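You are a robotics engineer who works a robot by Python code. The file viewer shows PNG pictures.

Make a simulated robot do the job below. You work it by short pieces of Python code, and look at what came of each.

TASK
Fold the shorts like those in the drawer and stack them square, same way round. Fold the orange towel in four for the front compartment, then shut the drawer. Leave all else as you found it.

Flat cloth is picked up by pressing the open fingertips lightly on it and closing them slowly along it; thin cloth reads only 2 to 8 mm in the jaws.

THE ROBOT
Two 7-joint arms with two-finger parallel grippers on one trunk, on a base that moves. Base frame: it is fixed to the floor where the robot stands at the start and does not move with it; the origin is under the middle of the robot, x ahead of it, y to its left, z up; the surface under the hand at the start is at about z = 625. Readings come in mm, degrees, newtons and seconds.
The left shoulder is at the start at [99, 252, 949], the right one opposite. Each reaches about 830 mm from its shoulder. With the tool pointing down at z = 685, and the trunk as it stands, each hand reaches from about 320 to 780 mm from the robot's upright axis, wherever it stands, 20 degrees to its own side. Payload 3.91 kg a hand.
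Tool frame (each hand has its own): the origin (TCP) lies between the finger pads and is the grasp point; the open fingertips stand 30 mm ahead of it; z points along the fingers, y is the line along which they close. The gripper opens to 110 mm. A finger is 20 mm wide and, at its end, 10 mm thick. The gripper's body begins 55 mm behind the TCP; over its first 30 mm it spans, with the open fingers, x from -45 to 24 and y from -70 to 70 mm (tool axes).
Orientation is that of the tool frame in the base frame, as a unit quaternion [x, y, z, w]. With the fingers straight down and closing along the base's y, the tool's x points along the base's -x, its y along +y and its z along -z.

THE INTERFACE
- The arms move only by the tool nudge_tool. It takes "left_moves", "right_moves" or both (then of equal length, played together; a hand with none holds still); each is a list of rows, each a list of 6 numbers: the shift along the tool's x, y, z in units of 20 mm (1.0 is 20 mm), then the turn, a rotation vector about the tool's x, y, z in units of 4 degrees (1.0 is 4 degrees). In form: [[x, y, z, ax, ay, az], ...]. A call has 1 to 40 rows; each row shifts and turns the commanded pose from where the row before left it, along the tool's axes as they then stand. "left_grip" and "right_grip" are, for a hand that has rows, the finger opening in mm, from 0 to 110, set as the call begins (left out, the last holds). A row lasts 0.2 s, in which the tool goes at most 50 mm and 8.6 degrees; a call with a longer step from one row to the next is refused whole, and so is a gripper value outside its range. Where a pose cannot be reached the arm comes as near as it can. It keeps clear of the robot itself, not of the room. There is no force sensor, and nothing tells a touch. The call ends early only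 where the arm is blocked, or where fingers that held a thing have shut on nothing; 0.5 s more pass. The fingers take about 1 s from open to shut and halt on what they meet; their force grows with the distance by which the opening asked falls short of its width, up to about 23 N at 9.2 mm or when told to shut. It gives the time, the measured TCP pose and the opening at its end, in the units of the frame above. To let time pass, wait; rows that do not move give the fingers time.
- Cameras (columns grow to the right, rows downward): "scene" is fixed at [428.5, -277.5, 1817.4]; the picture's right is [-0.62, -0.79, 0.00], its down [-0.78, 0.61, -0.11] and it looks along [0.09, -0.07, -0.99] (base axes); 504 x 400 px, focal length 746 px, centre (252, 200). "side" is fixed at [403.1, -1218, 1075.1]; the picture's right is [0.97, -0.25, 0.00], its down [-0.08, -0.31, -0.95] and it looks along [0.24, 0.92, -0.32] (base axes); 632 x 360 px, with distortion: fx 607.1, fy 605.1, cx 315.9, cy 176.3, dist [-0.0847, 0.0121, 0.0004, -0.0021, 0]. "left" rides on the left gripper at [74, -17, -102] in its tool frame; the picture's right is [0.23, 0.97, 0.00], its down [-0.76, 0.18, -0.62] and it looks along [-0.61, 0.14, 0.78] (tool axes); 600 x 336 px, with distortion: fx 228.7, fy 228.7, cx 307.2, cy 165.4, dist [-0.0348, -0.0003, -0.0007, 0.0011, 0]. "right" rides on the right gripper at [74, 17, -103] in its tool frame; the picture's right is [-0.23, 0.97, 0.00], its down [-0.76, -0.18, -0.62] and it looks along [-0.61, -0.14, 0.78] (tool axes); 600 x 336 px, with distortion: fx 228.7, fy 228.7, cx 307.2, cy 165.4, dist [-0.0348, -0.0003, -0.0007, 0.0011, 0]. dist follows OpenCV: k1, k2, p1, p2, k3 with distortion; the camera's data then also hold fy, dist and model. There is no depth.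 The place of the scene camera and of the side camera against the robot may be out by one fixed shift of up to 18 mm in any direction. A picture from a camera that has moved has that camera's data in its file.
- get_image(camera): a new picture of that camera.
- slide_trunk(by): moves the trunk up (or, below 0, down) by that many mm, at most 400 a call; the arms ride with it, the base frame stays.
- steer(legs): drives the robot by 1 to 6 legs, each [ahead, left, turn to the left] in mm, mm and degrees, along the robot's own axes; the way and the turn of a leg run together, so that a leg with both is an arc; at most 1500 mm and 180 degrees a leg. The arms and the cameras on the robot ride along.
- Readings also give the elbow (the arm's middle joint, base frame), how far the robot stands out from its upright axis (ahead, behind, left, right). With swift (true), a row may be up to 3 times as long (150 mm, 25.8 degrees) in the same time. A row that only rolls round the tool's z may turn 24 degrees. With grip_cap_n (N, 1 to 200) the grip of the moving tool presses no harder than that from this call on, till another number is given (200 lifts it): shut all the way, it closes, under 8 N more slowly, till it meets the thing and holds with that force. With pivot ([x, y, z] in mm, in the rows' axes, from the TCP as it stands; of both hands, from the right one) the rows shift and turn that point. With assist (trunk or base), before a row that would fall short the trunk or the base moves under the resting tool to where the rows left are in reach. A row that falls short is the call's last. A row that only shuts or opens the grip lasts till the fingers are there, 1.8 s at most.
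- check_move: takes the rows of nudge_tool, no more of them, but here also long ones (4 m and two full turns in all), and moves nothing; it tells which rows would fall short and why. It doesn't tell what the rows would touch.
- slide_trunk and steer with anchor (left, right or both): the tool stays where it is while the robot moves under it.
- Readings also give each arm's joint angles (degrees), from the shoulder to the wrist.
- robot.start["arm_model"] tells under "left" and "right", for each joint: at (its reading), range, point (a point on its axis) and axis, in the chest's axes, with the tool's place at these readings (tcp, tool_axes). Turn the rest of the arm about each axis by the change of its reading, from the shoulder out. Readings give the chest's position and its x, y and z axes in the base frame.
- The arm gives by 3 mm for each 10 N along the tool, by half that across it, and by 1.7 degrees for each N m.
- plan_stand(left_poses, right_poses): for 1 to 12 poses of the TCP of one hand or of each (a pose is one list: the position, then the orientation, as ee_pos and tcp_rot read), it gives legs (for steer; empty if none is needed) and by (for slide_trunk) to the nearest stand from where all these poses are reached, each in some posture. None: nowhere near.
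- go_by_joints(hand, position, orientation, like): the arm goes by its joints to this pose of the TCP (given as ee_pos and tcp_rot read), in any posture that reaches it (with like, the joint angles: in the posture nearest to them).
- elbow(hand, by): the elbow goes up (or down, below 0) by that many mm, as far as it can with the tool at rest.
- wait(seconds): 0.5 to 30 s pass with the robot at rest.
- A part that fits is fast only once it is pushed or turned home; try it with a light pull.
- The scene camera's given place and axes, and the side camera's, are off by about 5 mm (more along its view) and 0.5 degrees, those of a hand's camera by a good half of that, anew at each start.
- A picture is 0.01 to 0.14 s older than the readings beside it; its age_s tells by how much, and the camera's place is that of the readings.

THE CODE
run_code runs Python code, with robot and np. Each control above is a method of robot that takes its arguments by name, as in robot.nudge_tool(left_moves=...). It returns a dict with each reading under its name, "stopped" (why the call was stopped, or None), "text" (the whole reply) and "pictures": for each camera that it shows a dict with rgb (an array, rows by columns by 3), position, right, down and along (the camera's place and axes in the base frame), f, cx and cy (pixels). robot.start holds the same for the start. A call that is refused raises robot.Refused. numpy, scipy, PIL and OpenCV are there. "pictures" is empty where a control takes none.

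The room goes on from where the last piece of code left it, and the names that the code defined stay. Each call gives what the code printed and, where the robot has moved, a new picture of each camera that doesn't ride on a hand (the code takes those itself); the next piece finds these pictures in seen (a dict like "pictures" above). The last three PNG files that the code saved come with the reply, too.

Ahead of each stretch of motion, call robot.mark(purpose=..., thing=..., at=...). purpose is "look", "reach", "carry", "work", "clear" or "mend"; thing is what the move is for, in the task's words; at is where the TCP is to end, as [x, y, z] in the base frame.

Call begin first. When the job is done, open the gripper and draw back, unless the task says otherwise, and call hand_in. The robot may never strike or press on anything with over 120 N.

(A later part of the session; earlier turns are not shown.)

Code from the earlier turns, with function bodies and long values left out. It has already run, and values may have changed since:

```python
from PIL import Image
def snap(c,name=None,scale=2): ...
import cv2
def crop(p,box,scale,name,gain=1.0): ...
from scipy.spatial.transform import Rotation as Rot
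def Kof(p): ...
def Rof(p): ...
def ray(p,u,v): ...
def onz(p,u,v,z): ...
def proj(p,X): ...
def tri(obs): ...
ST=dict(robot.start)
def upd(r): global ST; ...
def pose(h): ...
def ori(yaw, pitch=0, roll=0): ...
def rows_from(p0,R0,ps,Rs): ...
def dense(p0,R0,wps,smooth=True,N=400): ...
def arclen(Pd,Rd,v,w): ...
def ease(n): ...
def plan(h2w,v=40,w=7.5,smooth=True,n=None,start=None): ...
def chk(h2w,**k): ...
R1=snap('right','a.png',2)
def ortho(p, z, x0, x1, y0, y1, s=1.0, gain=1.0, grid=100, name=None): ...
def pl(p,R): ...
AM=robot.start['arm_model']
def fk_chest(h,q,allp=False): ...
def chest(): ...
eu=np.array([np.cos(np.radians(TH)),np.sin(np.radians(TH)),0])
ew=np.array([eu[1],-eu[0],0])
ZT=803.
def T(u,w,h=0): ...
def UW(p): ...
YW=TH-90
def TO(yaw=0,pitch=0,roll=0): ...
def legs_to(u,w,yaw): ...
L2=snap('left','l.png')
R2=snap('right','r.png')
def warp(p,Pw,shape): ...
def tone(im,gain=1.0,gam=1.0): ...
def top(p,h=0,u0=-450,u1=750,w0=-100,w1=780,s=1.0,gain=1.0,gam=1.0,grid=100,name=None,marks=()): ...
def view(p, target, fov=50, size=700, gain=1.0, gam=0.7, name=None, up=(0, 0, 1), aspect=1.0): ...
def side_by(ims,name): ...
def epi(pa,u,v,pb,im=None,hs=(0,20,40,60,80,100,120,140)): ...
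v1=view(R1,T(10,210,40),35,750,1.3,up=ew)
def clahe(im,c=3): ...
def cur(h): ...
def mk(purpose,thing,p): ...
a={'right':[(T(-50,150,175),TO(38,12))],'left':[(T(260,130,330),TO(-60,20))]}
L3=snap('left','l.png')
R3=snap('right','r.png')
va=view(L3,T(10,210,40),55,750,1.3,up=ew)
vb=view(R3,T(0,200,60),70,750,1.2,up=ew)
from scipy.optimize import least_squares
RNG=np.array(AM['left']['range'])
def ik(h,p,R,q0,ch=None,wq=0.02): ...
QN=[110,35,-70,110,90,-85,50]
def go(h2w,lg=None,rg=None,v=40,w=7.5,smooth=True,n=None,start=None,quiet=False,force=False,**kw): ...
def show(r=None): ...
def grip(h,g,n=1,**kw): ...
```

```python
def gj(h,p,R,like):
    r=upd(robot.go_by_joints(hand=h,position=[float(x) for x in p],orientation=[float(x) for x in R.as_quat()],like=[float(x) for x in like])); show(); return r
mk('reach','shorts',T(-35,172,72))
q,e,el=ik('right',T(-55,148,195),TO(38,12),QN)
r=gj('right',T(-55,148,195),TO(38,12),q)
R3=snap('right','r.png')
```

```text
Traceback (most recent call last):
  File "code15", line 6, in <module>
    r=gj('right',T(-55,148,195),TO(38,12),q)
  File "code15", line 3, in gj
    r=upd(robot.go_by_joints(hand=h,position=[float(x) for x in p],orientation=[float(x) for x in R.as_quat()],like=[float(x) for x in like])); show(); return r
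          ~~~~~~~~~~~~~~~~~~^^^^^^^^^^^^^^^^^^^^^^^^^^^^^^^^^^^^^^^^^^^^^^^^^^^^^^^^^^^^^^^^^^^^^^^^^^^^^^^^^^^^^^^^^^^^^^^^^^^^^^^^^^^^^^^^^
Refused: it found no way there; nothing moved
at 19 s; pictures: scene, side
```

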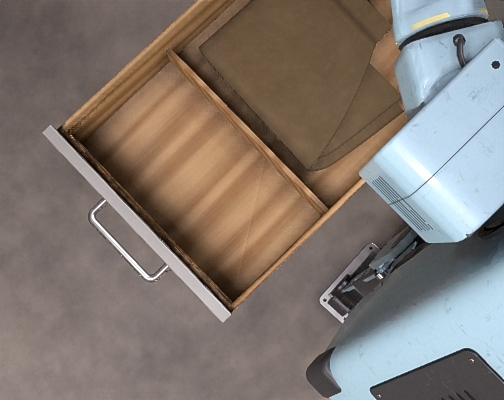

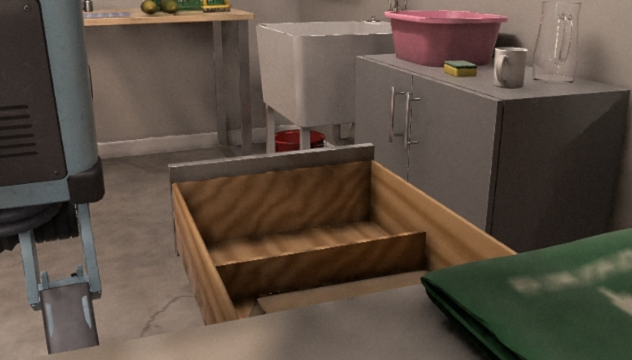

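```python
def fk(h,q):
    cp,cR=chest(); p,Rt,pts,_=fk_chest(h,q,True); return cp+cR@p,Rot.from_matrix(cR@Rt),cp+cR@pts[3],cp+cR@pts[5]
def jpath(h,qa,qb,n=11,pr=True):
    qa=np.array(qa,float);qb=np.array(qb,float); ps=[]
    for s in np.linspace(0,1,n):
        p,R,el,wr=fk(h,qa+(qb-qa)*s); ps.append(p)
        if pr: print(round(s,1),UW(p),np.round(R.apply([0,0,1]),2).tolist(),'el',UW(el),'wr',UW(wr))
    ps=np.array(ps); d=ps[-1]-ps[0]; t=np.clip((ps-ps[0])@d/(d@d),0,1); dev=np.linalg.norm(ps-ps[0]-t[:,None]*d,axis=1).max()
    return dev,min(ps[0,2],ps[-1,2])-ps[:,2].min()
q0=np.array(ST['right_joint angles'])
print(jpath('right',q0,q))
```

```text
0.0 [-100.7  140.   220.1] [0.13, -0.17, -0.98] el [-424.5   44.6  389.1] wr [-122.6  106.   405.6]
0.1 [-156.5  151.7  247.1] [0.3, -0.09, -0.95] el [-484.1  -13.9  445.2] wr [-211.   128.7  427.6]
0.2 [-206.8  172.   299.7] [0.59, -0.18, -0.79] el [-534.9  -88.1  464.7] wr [-314.1  127.   449.8]
0.3 [-270.5  199.8  366.1] [0.78, -0.43, -0.45] el [-573.2 -158.1  444.2] wr [-410.5  104.   451.4]
0.4 [-357.4  225.   414. ] [0.71, -0.7, -0.05] el [-595.5 -204.7  391.1] wr [-478.8   79.2  422.8]
0.5 [-437.1  249.1  406.8] [0.44, -0.88, 0.17] el [-599.6 -214.3  321.8] wr [-503.    74.1  373.8]
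0.6 [-451.9  283.6  346.1] [0.23, -0.97, 0.09] el [-584.9 -183.9  257.9] wr [-476.4   96.1  328.8]
0.7 [-370.1  316.1  275.8] [0.27, -0.94, -0.18] el [-552.5 -122.   219.4] wr [-403.7  132.5  310.5]
0.8 [-225.7  306.6  231.8] [0.46, -0.74, -0.49] el [-504.9  -45.9  219. ] wr [-299.1  158.2  324.8]
0.9 [-99.4 237.8 209. ] [0.49, -0.4, -0.78] el [-445.8   23.5  258.6] wr [-183.5  153.2  356.8]
1.0 [-55. 148. 195.] [0.14, -0.15, -0.98] el [-379.5   68.   329.6] wr [-79.2 116.8 380.8]
(np.float64(399.87563704517504), np.float64(0.0))
at 19 s; pictures: none, as the robot has not moved
```

```python
qm=q0+(q-q0)*0.6
pm,Rm,_,_=fk('right',qm); print(qm,jpath('right',q0,qm,pr=False),jpath('right',qm,q,pr=False))
mk('mend','shorts',T(-55,148,195))
r=gj('right',pm,Rm,qm)
r=gj('right',T(-55,148,195),TO(38,12),q)
R3=snap('right','r.png')
```

```text
[ 45.7  73.6 -11.2 113.5  13.  -21.1 -23. ] (np.float64(98.92421338754502), np.float64(0.0)) (np.float64(102.06865625125809), np.float64(0.0))
left uwh [230.  127.  320.3] z [-0.24, 0.19, -0.95] y [0.65, 0.76, -0.01] grip 110.0 q [120.0, 60.0, -64.0, 119.0, 103.0, -97.0, 13.0] elb [510.4 -58.6 367.9]
right uwh [-452.4  283.8  346.5] z [0.13, 0.99, 0.09] y [0.09, 0.08, -0.99] grip 70.0 q [-16.0, 98.0, 36.0, 113.0, -30.0, -24.0, 37.0] elb [-595.3 -186.   371. ]
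t 23.3 base [ -14.8 -311.6] 0.2 trunk [-407.0, 107.0] stopped None
left uwh [229.8 127.  320.4] z [-0.24, 0.19, -0.95] y [0.65, 0.76, -0.01] grip 110.0 q [120.0, 60.0, -64.0, 119.0, 103.0, -97.0, 13.0] elb [510.4 -58.6 367.9]
right uwh [-55.3 148.3 195.1] z [0.13, 0.16, -0.98] y [0.79, -0.61, 0.0] grip 70.0 q [112.0, 25.0, -78.0, 111.0, 81.0, -92.0, 47.0] elb [-378.8   68.1  324.9]
t 28.7 base [ -14.8 -311.6] 0.2 trunk [-407.0, 107.0] stopped None
at 29 s; pictures: scene, side, r.png
```

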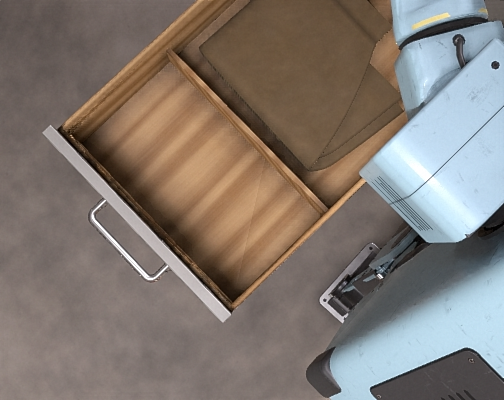

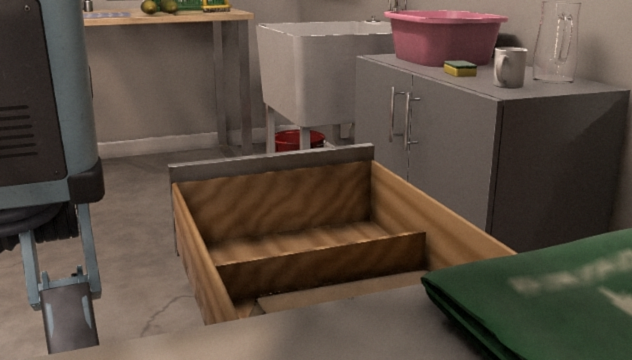

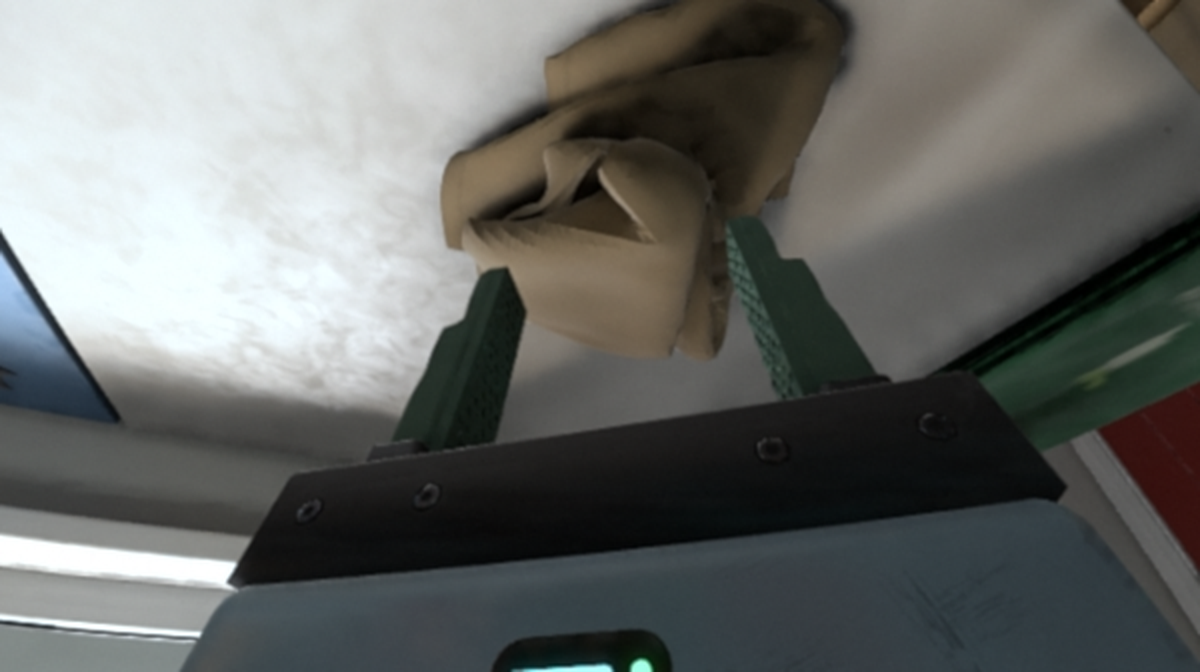

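```python
X,e=tri([(view(R2,T(10,210,40),55,750,up=ew),422,405),(R3,300,86),(view(L2,T(10,210,40),55,750,up=ew),520,465)]); print(UW(X),e)
print(proj(R3,[T(-33,165,90),T(-33,165,50)])*2)
mk('reach','shorts',T(-33,163,78))
go({'right':[(T(-33,163,78),TO(38,12))]},v=30)
grip('right',0)
R4=snap('right','r.png')
a={'right':[(T(-25,175,260),TO(35,25)),(T(-20,230,640),TO(30,75))],'left':[(T(330,100,380),TO(-70,55))]}
chk(a)
```

```text
[-50.6 156.8  94.2] [2.5, 6.8, 8.8]
[[630.3 180.2]
 [624.8 138.2]]
left uwh [229.9 127.  320.5] z [-0.24, 0.19, -0.95] y [0.65, 0.76, -0.01] grip 110.0 q [120.0, 59.0, -64.0, 119.0, 103.0, -97.0, 13.0] elb [510.4 -58.6 367.9]
right uwh [-33.  163.3  77.7] z [0.13, 0.17, -0.98] y [0.79, -0.62, -0.0] grip 70.0 q [102.0, 21.0, -87.0, 104.0, 68.0, -83.0, 46.0] elb [-358.6   66.   263.9]
t 30.4 base [ -14.8 -311.6] 0.2 trunk [-407.0, 107.0] stopped None
grip [8.0] None
16 rows: every row is in reach
at 36 s; pictures: scene, side, r.png
```

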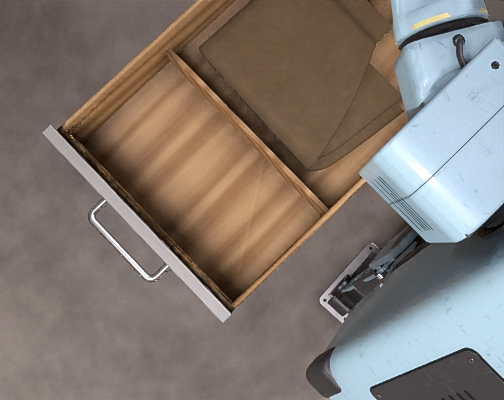

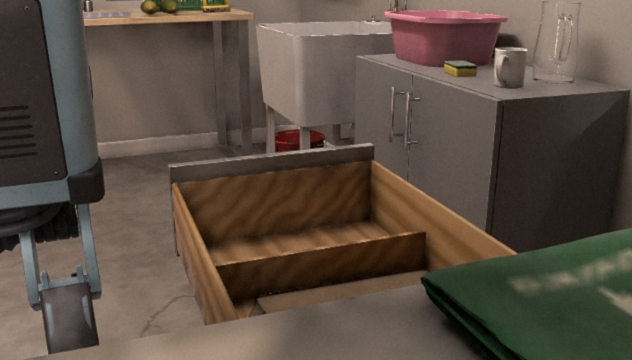

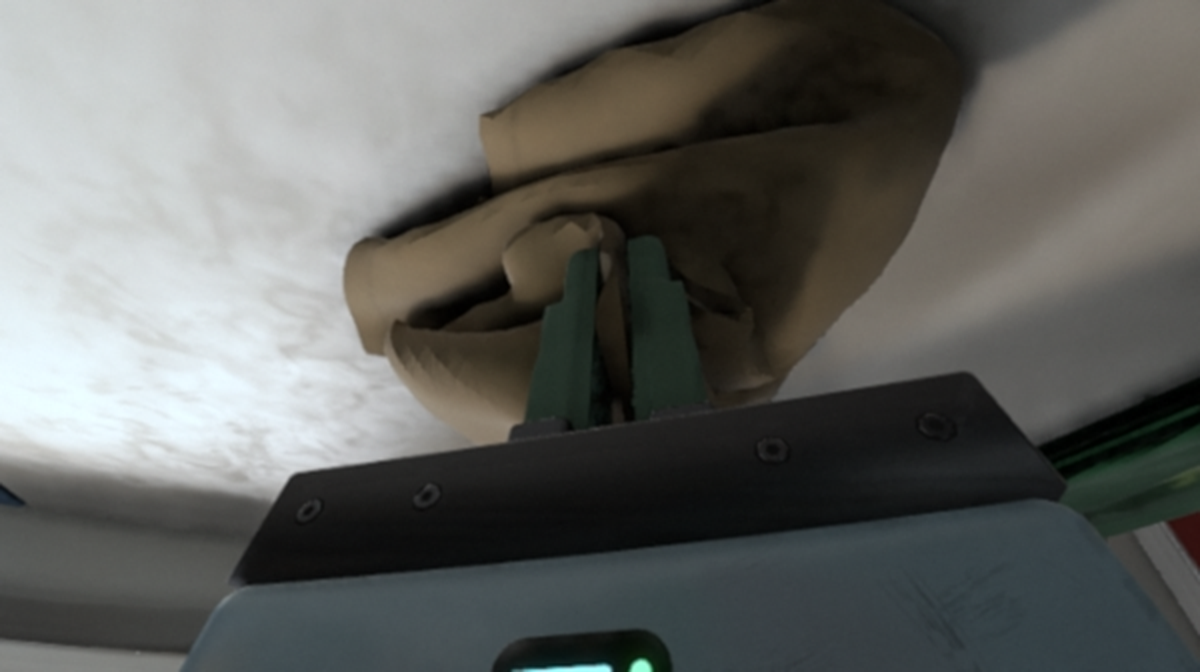

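```python
mk('work','shorts',T(-20,230,620))
a={'right':[(T(-25,175,260),TO(35,25)),(T(-20,230,620),TO(30,60))],'left':[(T(330,100,380),TO(-70,50))]}
go(a,v=35)
L4=snap('left','l.png');R4=snap('right','r.png')
va=view(L4,T(-20,230,300),80,900,1.3,name='c.png')
```

```text
left uwh [330.1  99.4 380.1] z [-0.72, 0.27, -0.65] y [0.35, 0.94, -0.0] grip 110.0 q [108.0, 86.0, -52.0, 112.0, 133.0, -78.0, -37.0] elb [ 567.4 -201.8  354. ]
right uwh [-20.6 230.  621.1] z [0.43, 0.75, -0.51] y [0.87, -0.5, 0.0] grip 7.5 q [144.0, 15.0, -58.0, 80.0, 73.0, -86.0, 38.0] elb [-325.3   36.4  510.1]
t 40.0 base [ -14.8 -311.5] 0.2 trunk [-407.0, 107.0] stopped None
at 40 s; pictures: scene, side, l.png, r.png, c.png
```

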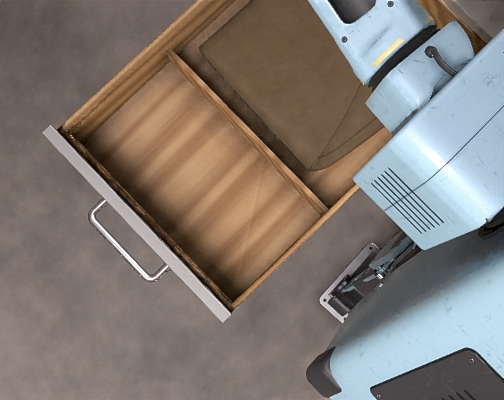

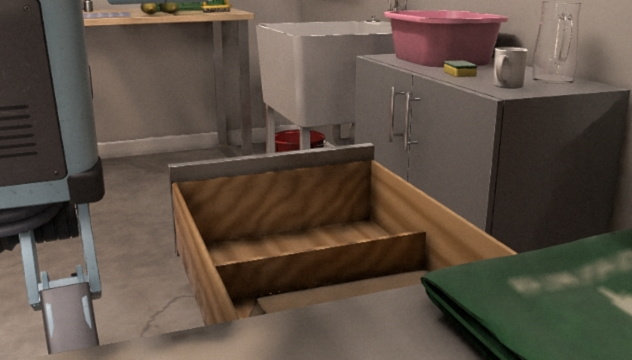

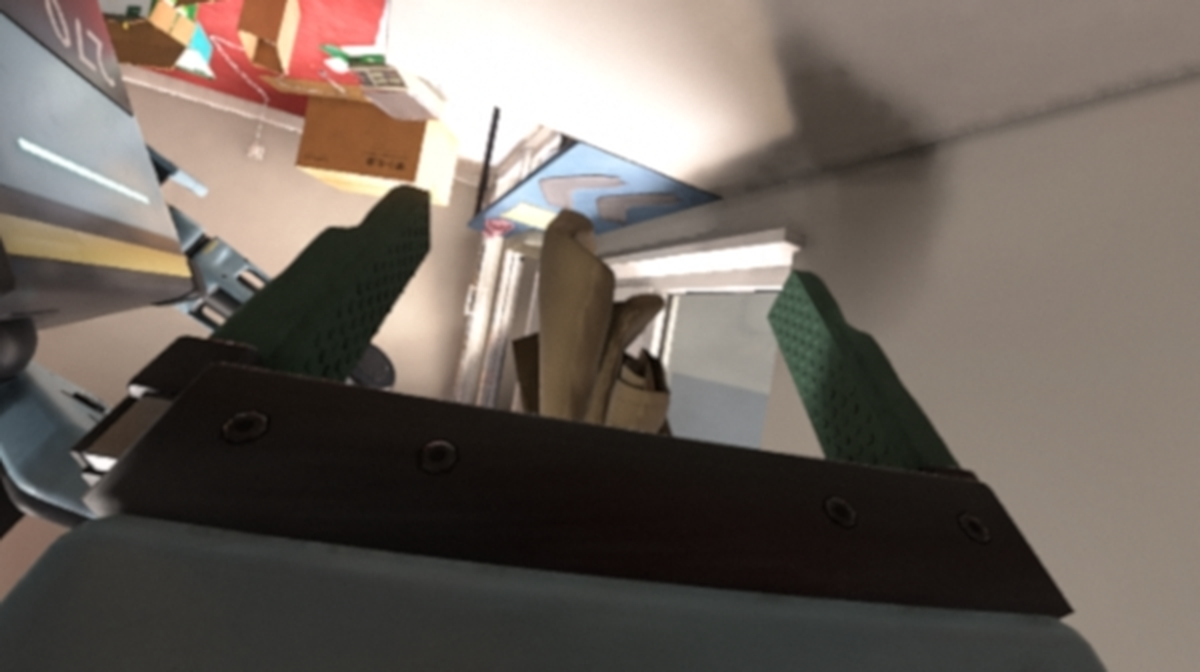

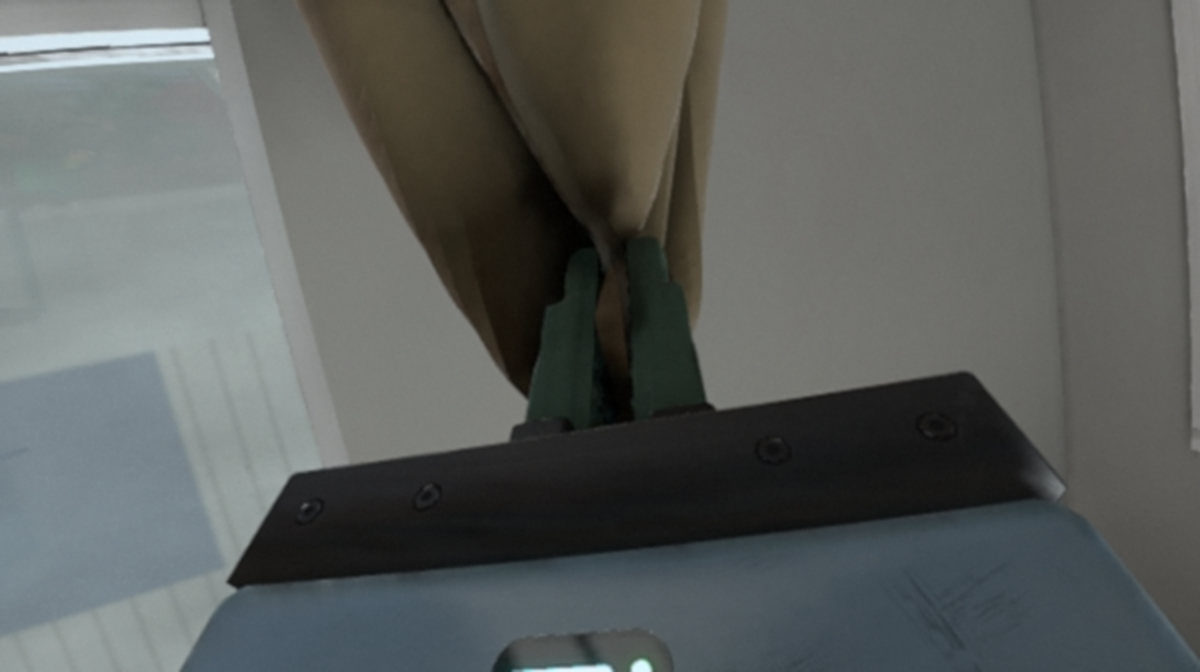

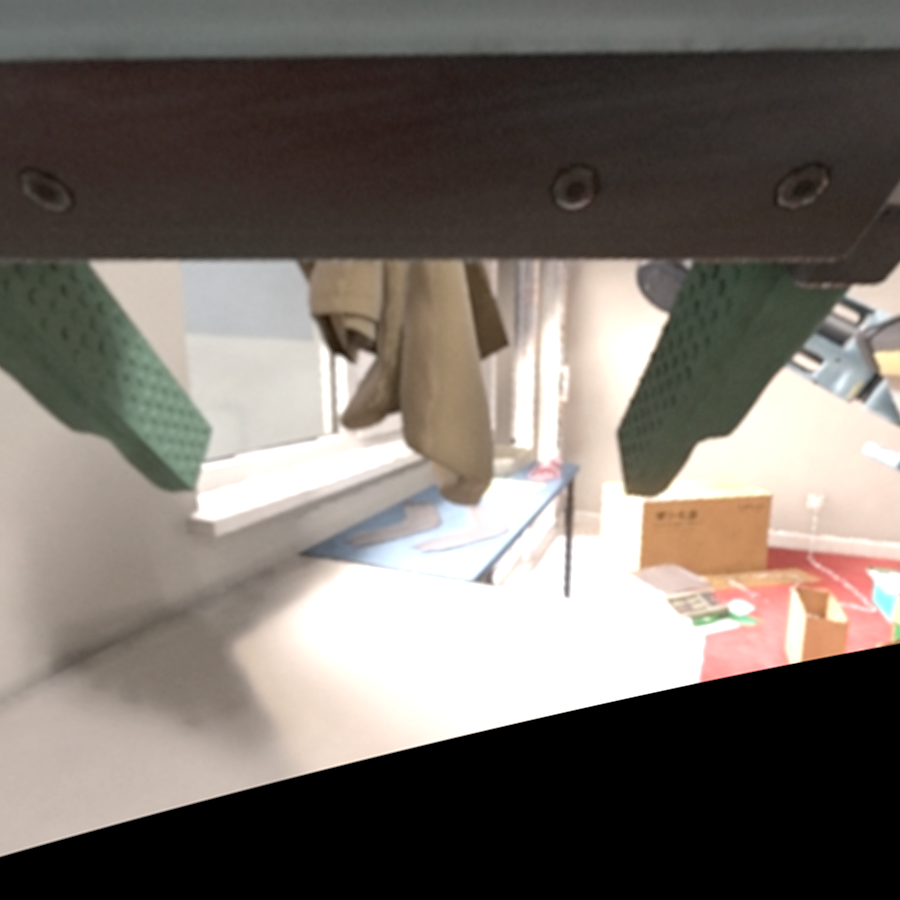

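```python
va=view(L4,T(-20,240,360),34,900,1.2,gam=.8); Image.fromarray(clahe(va['rgb'],2)).save('c.png')
def onu(p,u,v,uu):
    o,r=ray(p,u,v); a=UW(o); d=np.array([r@eu,r@ew,r[2]]); return a+d*(uu-a[0])/d[0]
def onw(p,u,v,ww):
    o,r=ray(p,u,v); a=UW(o); d=np.array([r@eu,r@ew,r[2]]); return a+d*(ww-a[1])/d[1]
for uv in [(285,105),(331,149),(323,176),(333,196),(257,170)]: print(uv,onu(L4,*uv,-20))
```

```text
(285, 105) [-20.  211.8 248.6]
(331, 149) [-20.  348.6 317. ]
(323, 176) [-20.  339.1 385. ]
(333, 196) [-20.  378.1 429.4]
(257, 170) [-20.  177.2 397.1]
at 40 s; pictures: c.png
```

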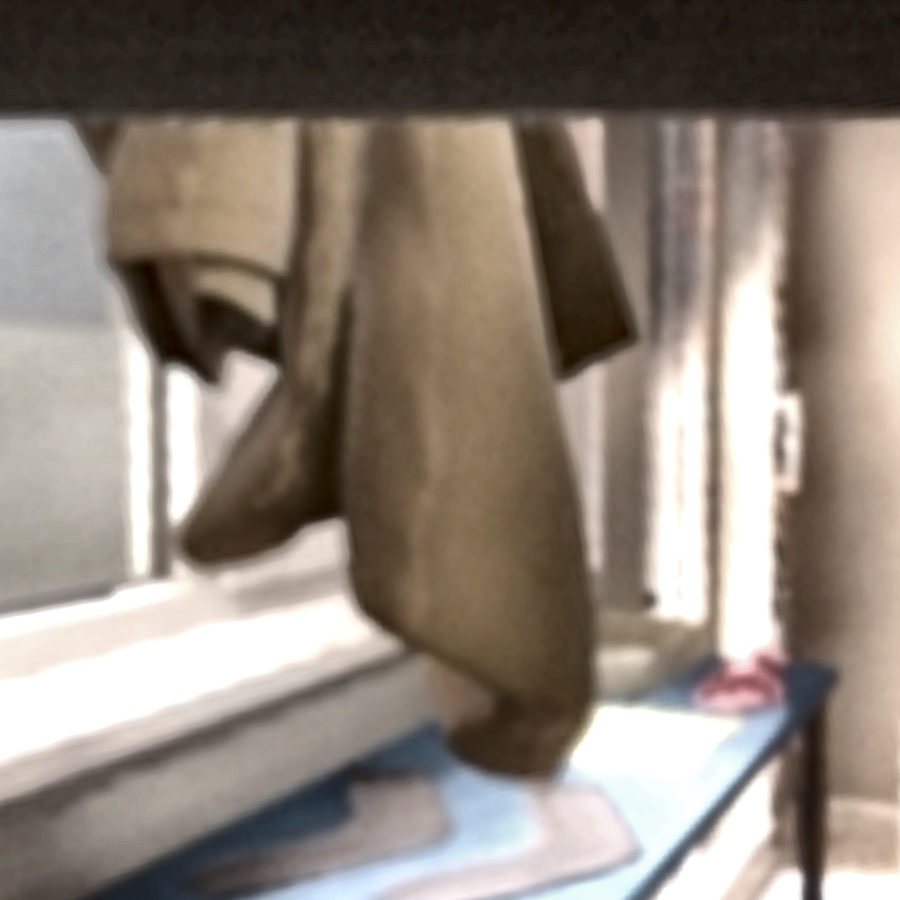

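```python
mk('work','shorts',T(-40,220,490))
go({'right':[(T(-40,220,490),TO(75,55))]},v=30,w=6)
L5=snap('left','l.png');R5=snap('right','r.png')
va=view(L5,T(-20,230,300),50,1000,1.2,gam=.8); Image.fromarray(clahe(va['rgb'],2)).save('c.png')
```

```text
left uwh [329.9  99.6 379.9] z [-0.72, 0.27, -0.64] y [0.35, 0.94, 0.0] grip 110.0 q [109.0, 86.0, -52.0, 112.0, 133.0, -78.0, -37.0] elb [ 567.4 -201.8  351. ]
right uwh [-39.2 220.8 489. ] z [0.79, 0.21, -0.57] y [0.26, -0.97, -0.01] grip 7.0 q [120.0, 24.0, -47.0, 88.0, 100.0, -79.0, -6.0] elb [-379.4   65.9  381.8]
t 42.5 base [ -14.8 -311.6] 0.2 trunk [-407.0, 107.0] stopped None
at 43 s; pictures: scene, side, l.png, r.png, c.png
```

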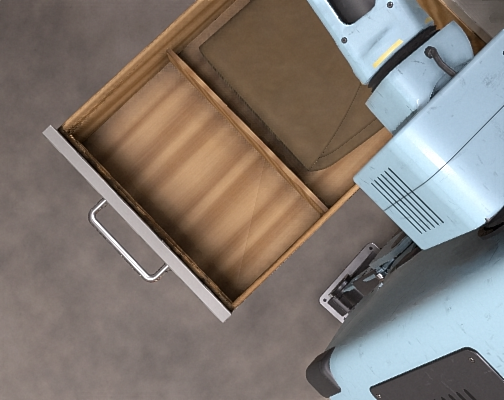

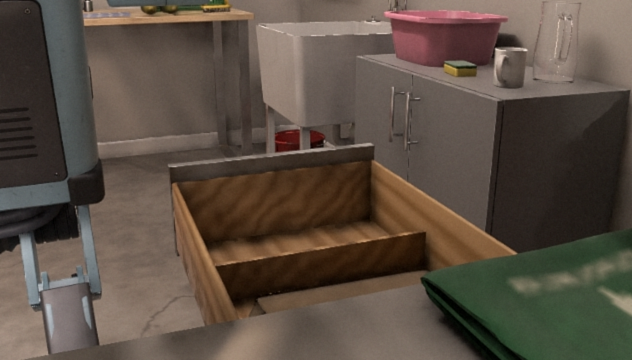

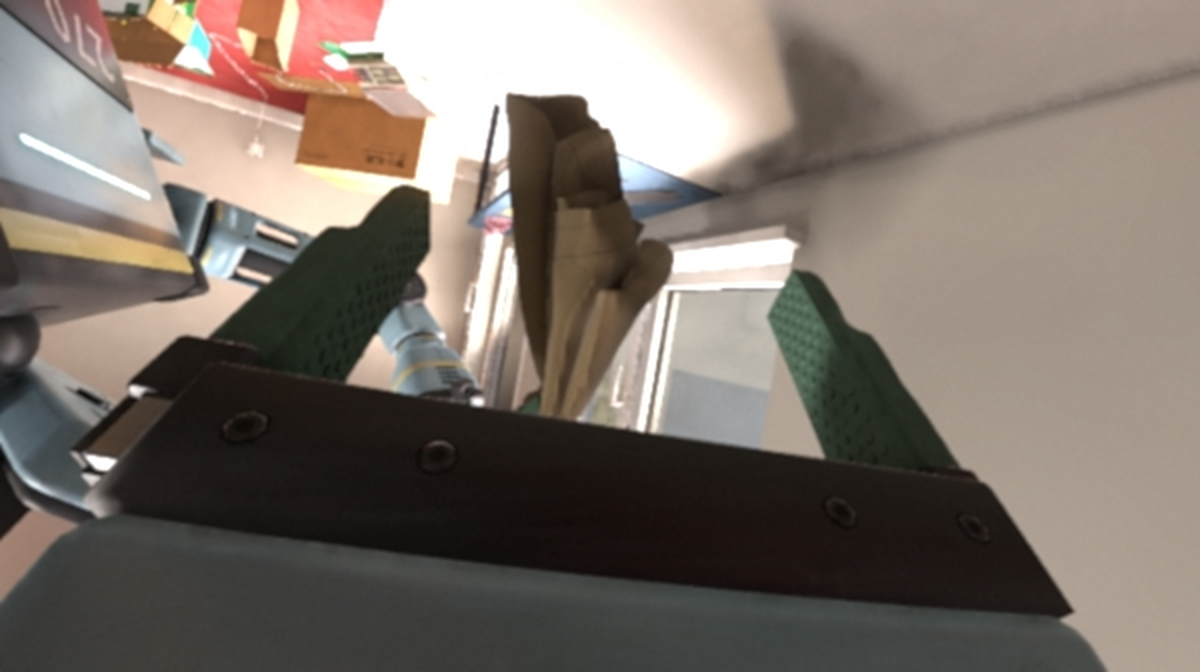

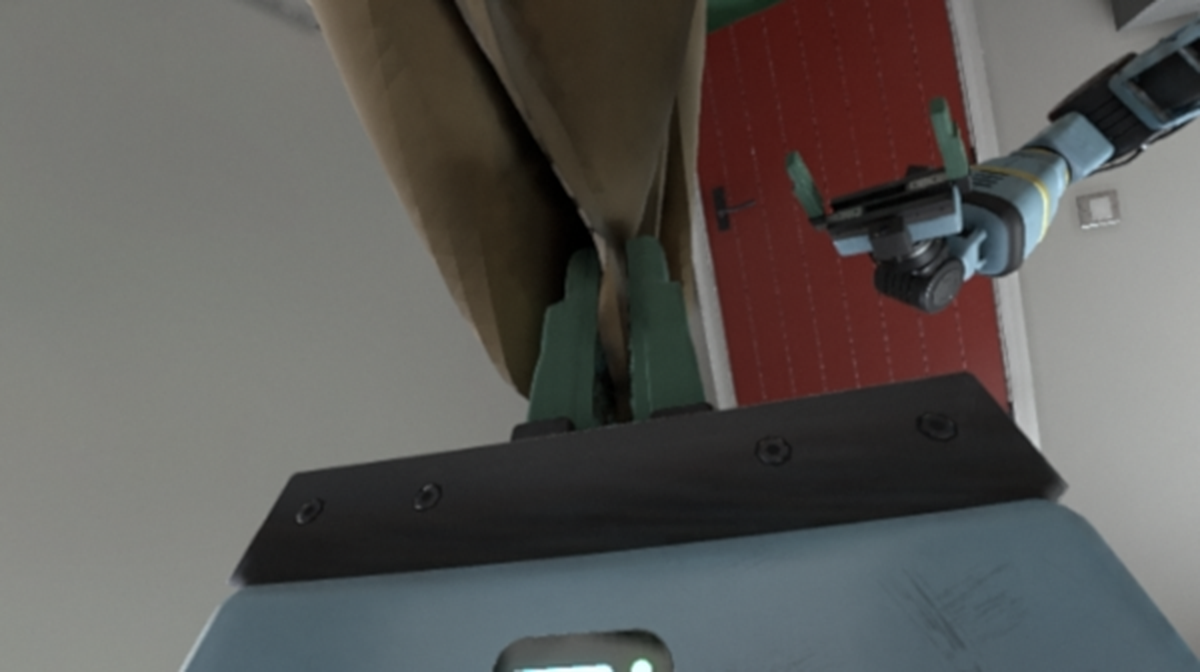

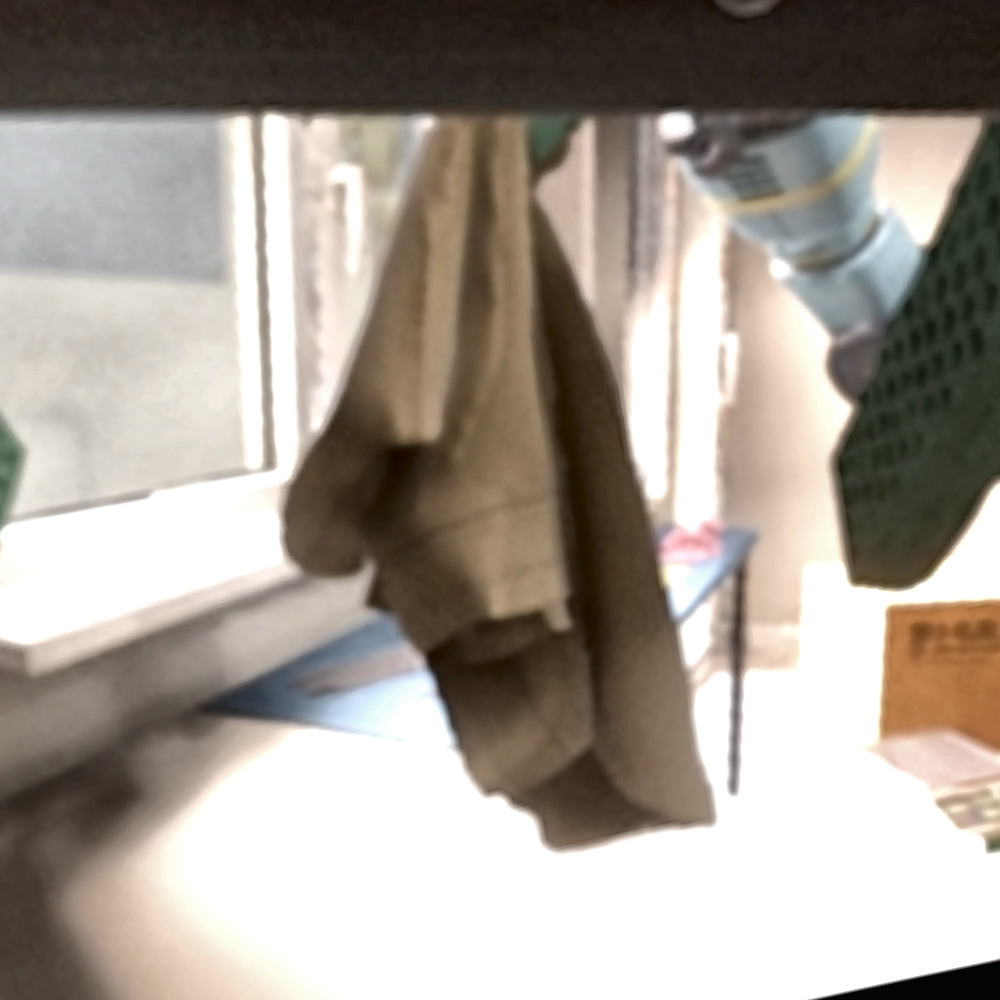

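```python
v4=view(L4,T(-20,240,360),34,900); v5=va
def moved(p,pa,ya,pb,yb):
    # camera p as it would stand if the cloth (hung at pa with yaw ya) were at pb with yaw yb
    Rz=Rot.from_euler('z',yb-ya,degrees=True); q=dict(p); q['position']=pb+Rz.apply(np.array(p['position'])-pa)
    for k in('right','down','along'): q[k]=Rz.apply(p[k])
    return q
v4m=moved(v4,T(-20.6,230,621),30,T(-39,221,489),75)
for a_,b_ in [((285,275),(565,600)),((190,257),(495,615)),((110,262),(430,650)),((215,382),(375,605)),((185,550),(490,790)),((550,775),(555,848))]:
    X,e=tri([(v4m,*a_),(v5,*b_)]); print(a_,b_,UW(X),e)
for uu in(0,30,60,90,120): print(onu(v5,520,610,uu),onu(v5,510,560,uu))
print(UW(v5['position']))
```

```text
(285, 275) (565, 600) [ 42.7 174.3 278.2] [5.3, 5.3]
(190, 257) (495, 615) [ 67.9 193.3 280.4] [9.1, 9.1]
(110, 262) (430, 650) [ 90.9 208.8 275.6] [13.4, 13.4]
(215, 382) (375, 605) [ 39.6 266.3 255.5] [4.6, 4.6]
(185, 550) (490, 790) [ 66.9 198.2 199.5] [2.3, 2.3]
(550, 775) (555, 848) [-61.5 214.7 110.6] [4.9, 4.9]
[  0.  211.8 253.4] [ -0.  216.8 276.4]
[ 30.  200.1 262.5] [ 30.  204.8 284. ]
[ 60.  188.4 271.7] [ 60.  192.7 291.6]
[ 90.  176.7 280.9] [ 90.  180.7 299.2]
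[120.  165.  290.1] [120.  168.7 306.9]
[442.1  39.4 388.6]
at 43 s; pictures: none, as the robot has not moved
```

```python
mk('reach','waistband of the shorts',T(65,190,297))
go({'left':[(T(175,150,320),TO(-70,75))]},lg=80,v=35)
L6=snap('left','l.png')
v6=view(L6,T(70,190,295),60,1000,1.2,gam=.8); Image.fromarray(clahe(v6['rgb'],2)).save('c.png')
```

```text
left uwh [174.7 149.  319.5] z [-0.91, 0.32, -0.26] y [0.33, 0.94, 0.0] grip 80.0 q [95.0, 75.0, -61.0, 124.0, 132.0, -34.0, -43.0] elb [ 550.8 -138.   314.2]
right uwh [-39.4 220.9 489.2] z [0.79, 0.21, -0.57] y [0.26, -0.97, -0.01] grip 7.0 q [120.0, 24.0, -48.0, 88.0, 100.0, -79.0, -6.0] elb [-380.6   65.9  383.1]
t 44.7 base [ -14.8 -311.6] 0.2 trunk [-407.0, 107.0] stopped None
at 45 s; pictures: scene, side, l.png, c.png
```

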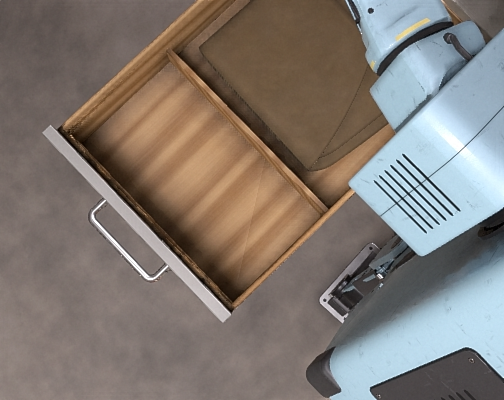

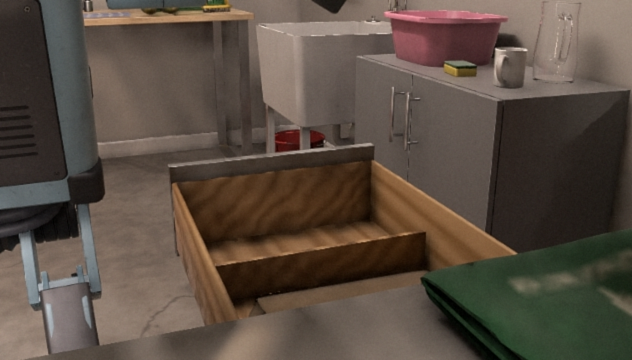

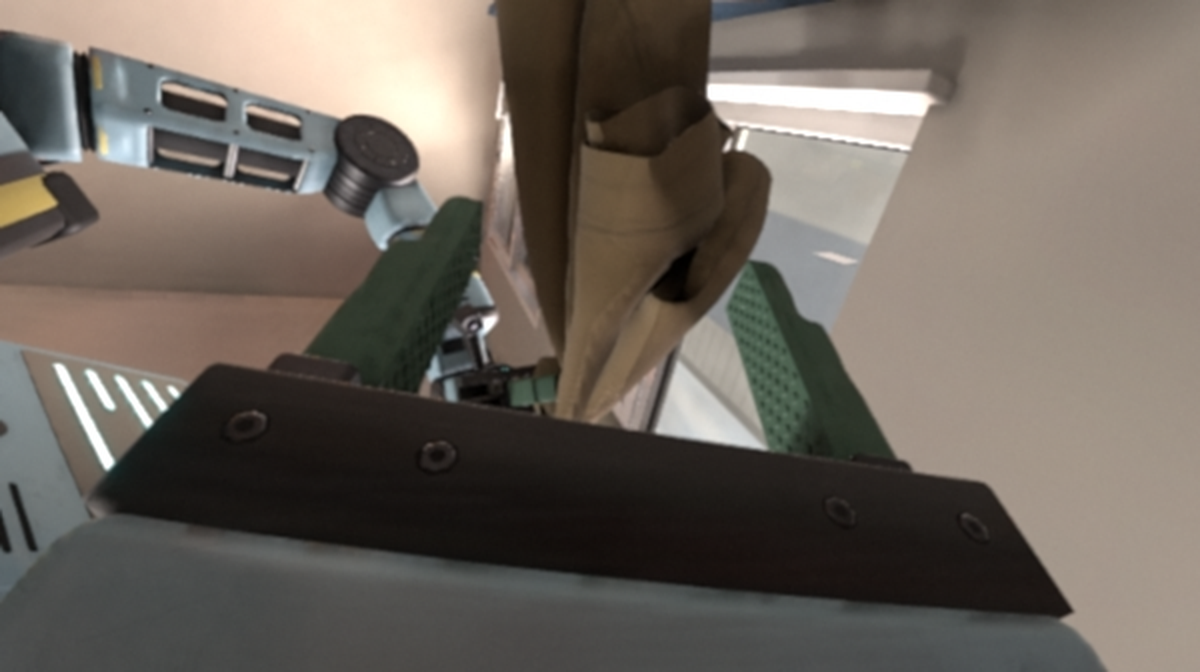

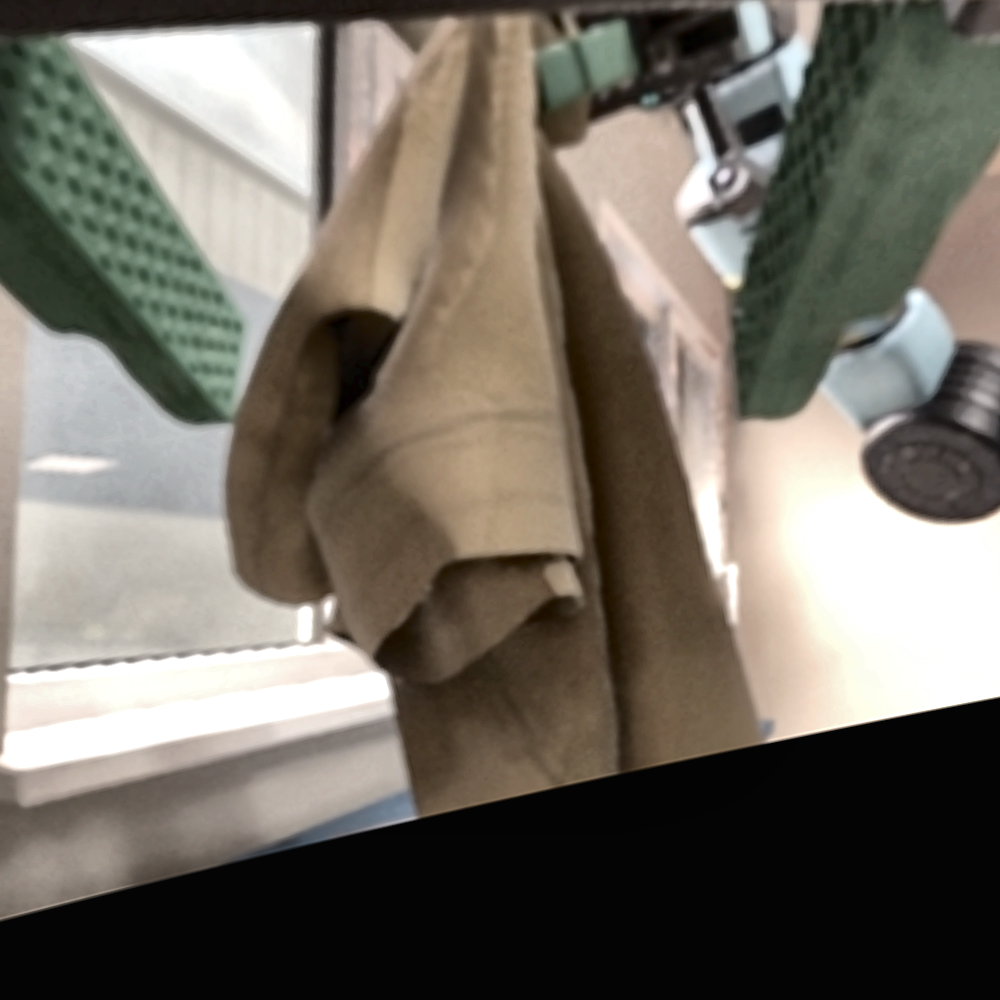

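```python
for a_,b_ in [((582,555),(568,597)),((450,560),(490,618)),((378,655),(428,650)),((553,415),(556,490)),((578,605),(568,628)),((398,320),(436,440)),((330,620),(372,603))]:
    X,e=tri([(v6,*a_),(v5,*b_)]); print(a_,b_,UW(X),e)
crop(L6,(270,20,390,160),8,'a.png',1.5)
```

```text
(582, 555) (568, 597) [ 64.3 168.  280.2] [0.9, 0.9]
(450, 560) (490, 618) [100.5 186.4 279. ] [2.2, 2.2]
(378, 655) (428, 650) [ 71.9 224.9 253.5] [1.6, 1.6]
(553, 415) (556, 490) [ 56.  177.6 319.7] [2.3, 2.3]
(578, 605) (568, 628) [ 62.6 169.1 267.2] [1.6, 1.6]
(398, 320) (436, 440) [ 89.5 210.3 341.6] [0.1, 0.1]
(330, 620) (372, 603) [ 36.6 268.4 260. ] [0.1, 0.1]
at 45 s; pictures: a.png
```

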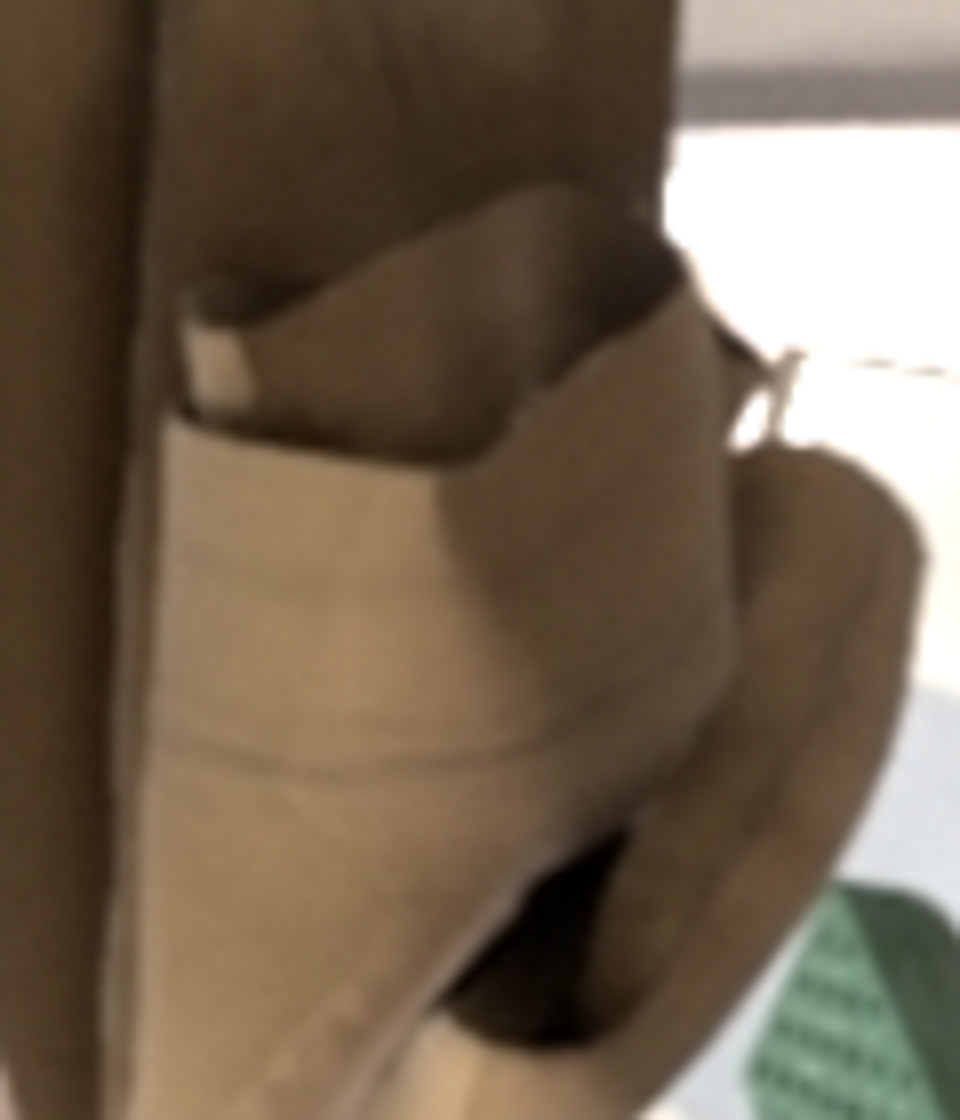

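```python
mk('reach','waistband of the shorts',T(95,184,297))
go({'left':[(T(95,184,297),TO(-70,75))]},v=25)
grip('left',0)
L7=snap('left','l.png')
```

```text
left uwh [ 94.6 184.6 296.4] z [-0.91, 0.33, -0.26] y [0.34, 0.94, 0.0] grip 80.0 q [101.0, 60.0, -71.0, 120.0, 112.0, -26.0, -26.0] elb [510.9 -62.8 302. ]
right uwh [-39.4 220.9 489.1] z [0.79, 0.21, -0.57] y [0.26, -0.97, -0.01] grip 7.0 q [120.0, 24.0, -48.0, 88.0, 100.0, -79.0, -6.0] elb [-380.6   65.9  383.1]
t 46.3 base [ -14.8 -311.6] 0.2 trunk [-407.0, 107.0] stopped None
grip [8.0] None
at 48 s; pictures: scene, side, l.png
```

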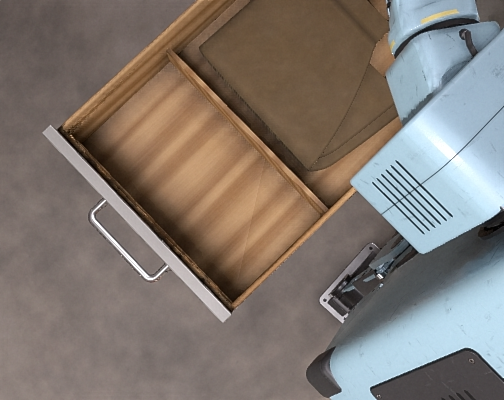

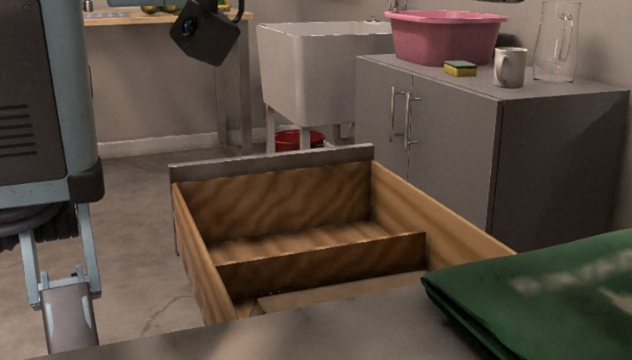

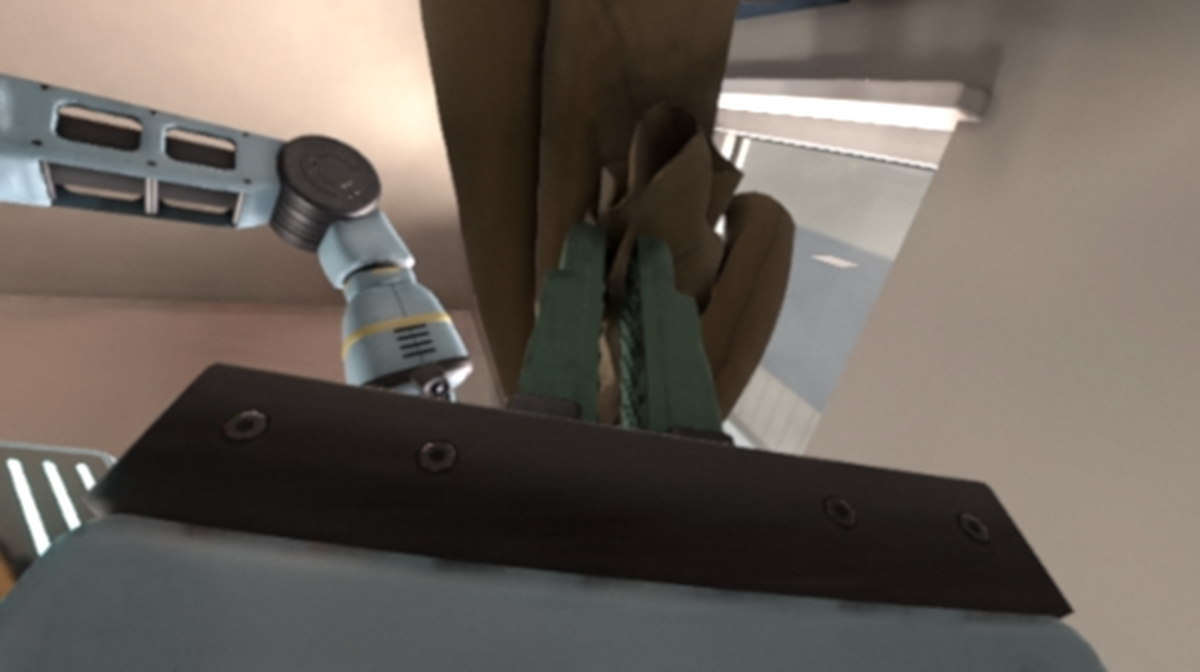

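```python
mk('work','shorts',T(120,205,490))
go({'left':[(T(135,195,400),TO(-70,65)),(T(115,205,490),TO(-68,55))],'right':[(T(-85,220,440),TO(75,55))]},v=30,quiet=True)
grip('right',110)
mk('work','shorts',T(50,230,660))
go({'left':[(T(50,230,660),TO(-55,60))],'right':[(T(-180,195,450),TO(75,55)),(T(-350,130,440),TO(72,55))]},v=35)
R8=snap('right','r.png');L8=snap('left','l.png')
v8=view(R8,T(50,230,380),60,1000,1.2,gam=.8); Image.fromarray(clahe(v8['rgb'],2)).save('c.png')
```

```text
grip [110.0] None
left uwh [ 50.7 230.7 661. ] z [-0.71, 0.5, -0.5] y [0.58, 0.82, 0.0] grip 8.0 q [153.0, 25.0, -70.0, 67.0, 112.0, -73.0, 2.0] elb [352.3  -4.4 538.2]
right uwh [-349.9  129.2  439.9] z [0.78, 0.26, -0.57] y [0.31, -0.95, -0.0] grip 110.0 q [96.0, 70.0, -25.0, 102.0, 127.0, -90.0, -28.0] elb [-575.  -117.8  323.9]
t 54.3 base [ -14.8 -311.6] 0.2 trunk [-407.0, 107.0] stopped None
at 55 s; pictures: scene, side, r.png, l.png, c.png
```

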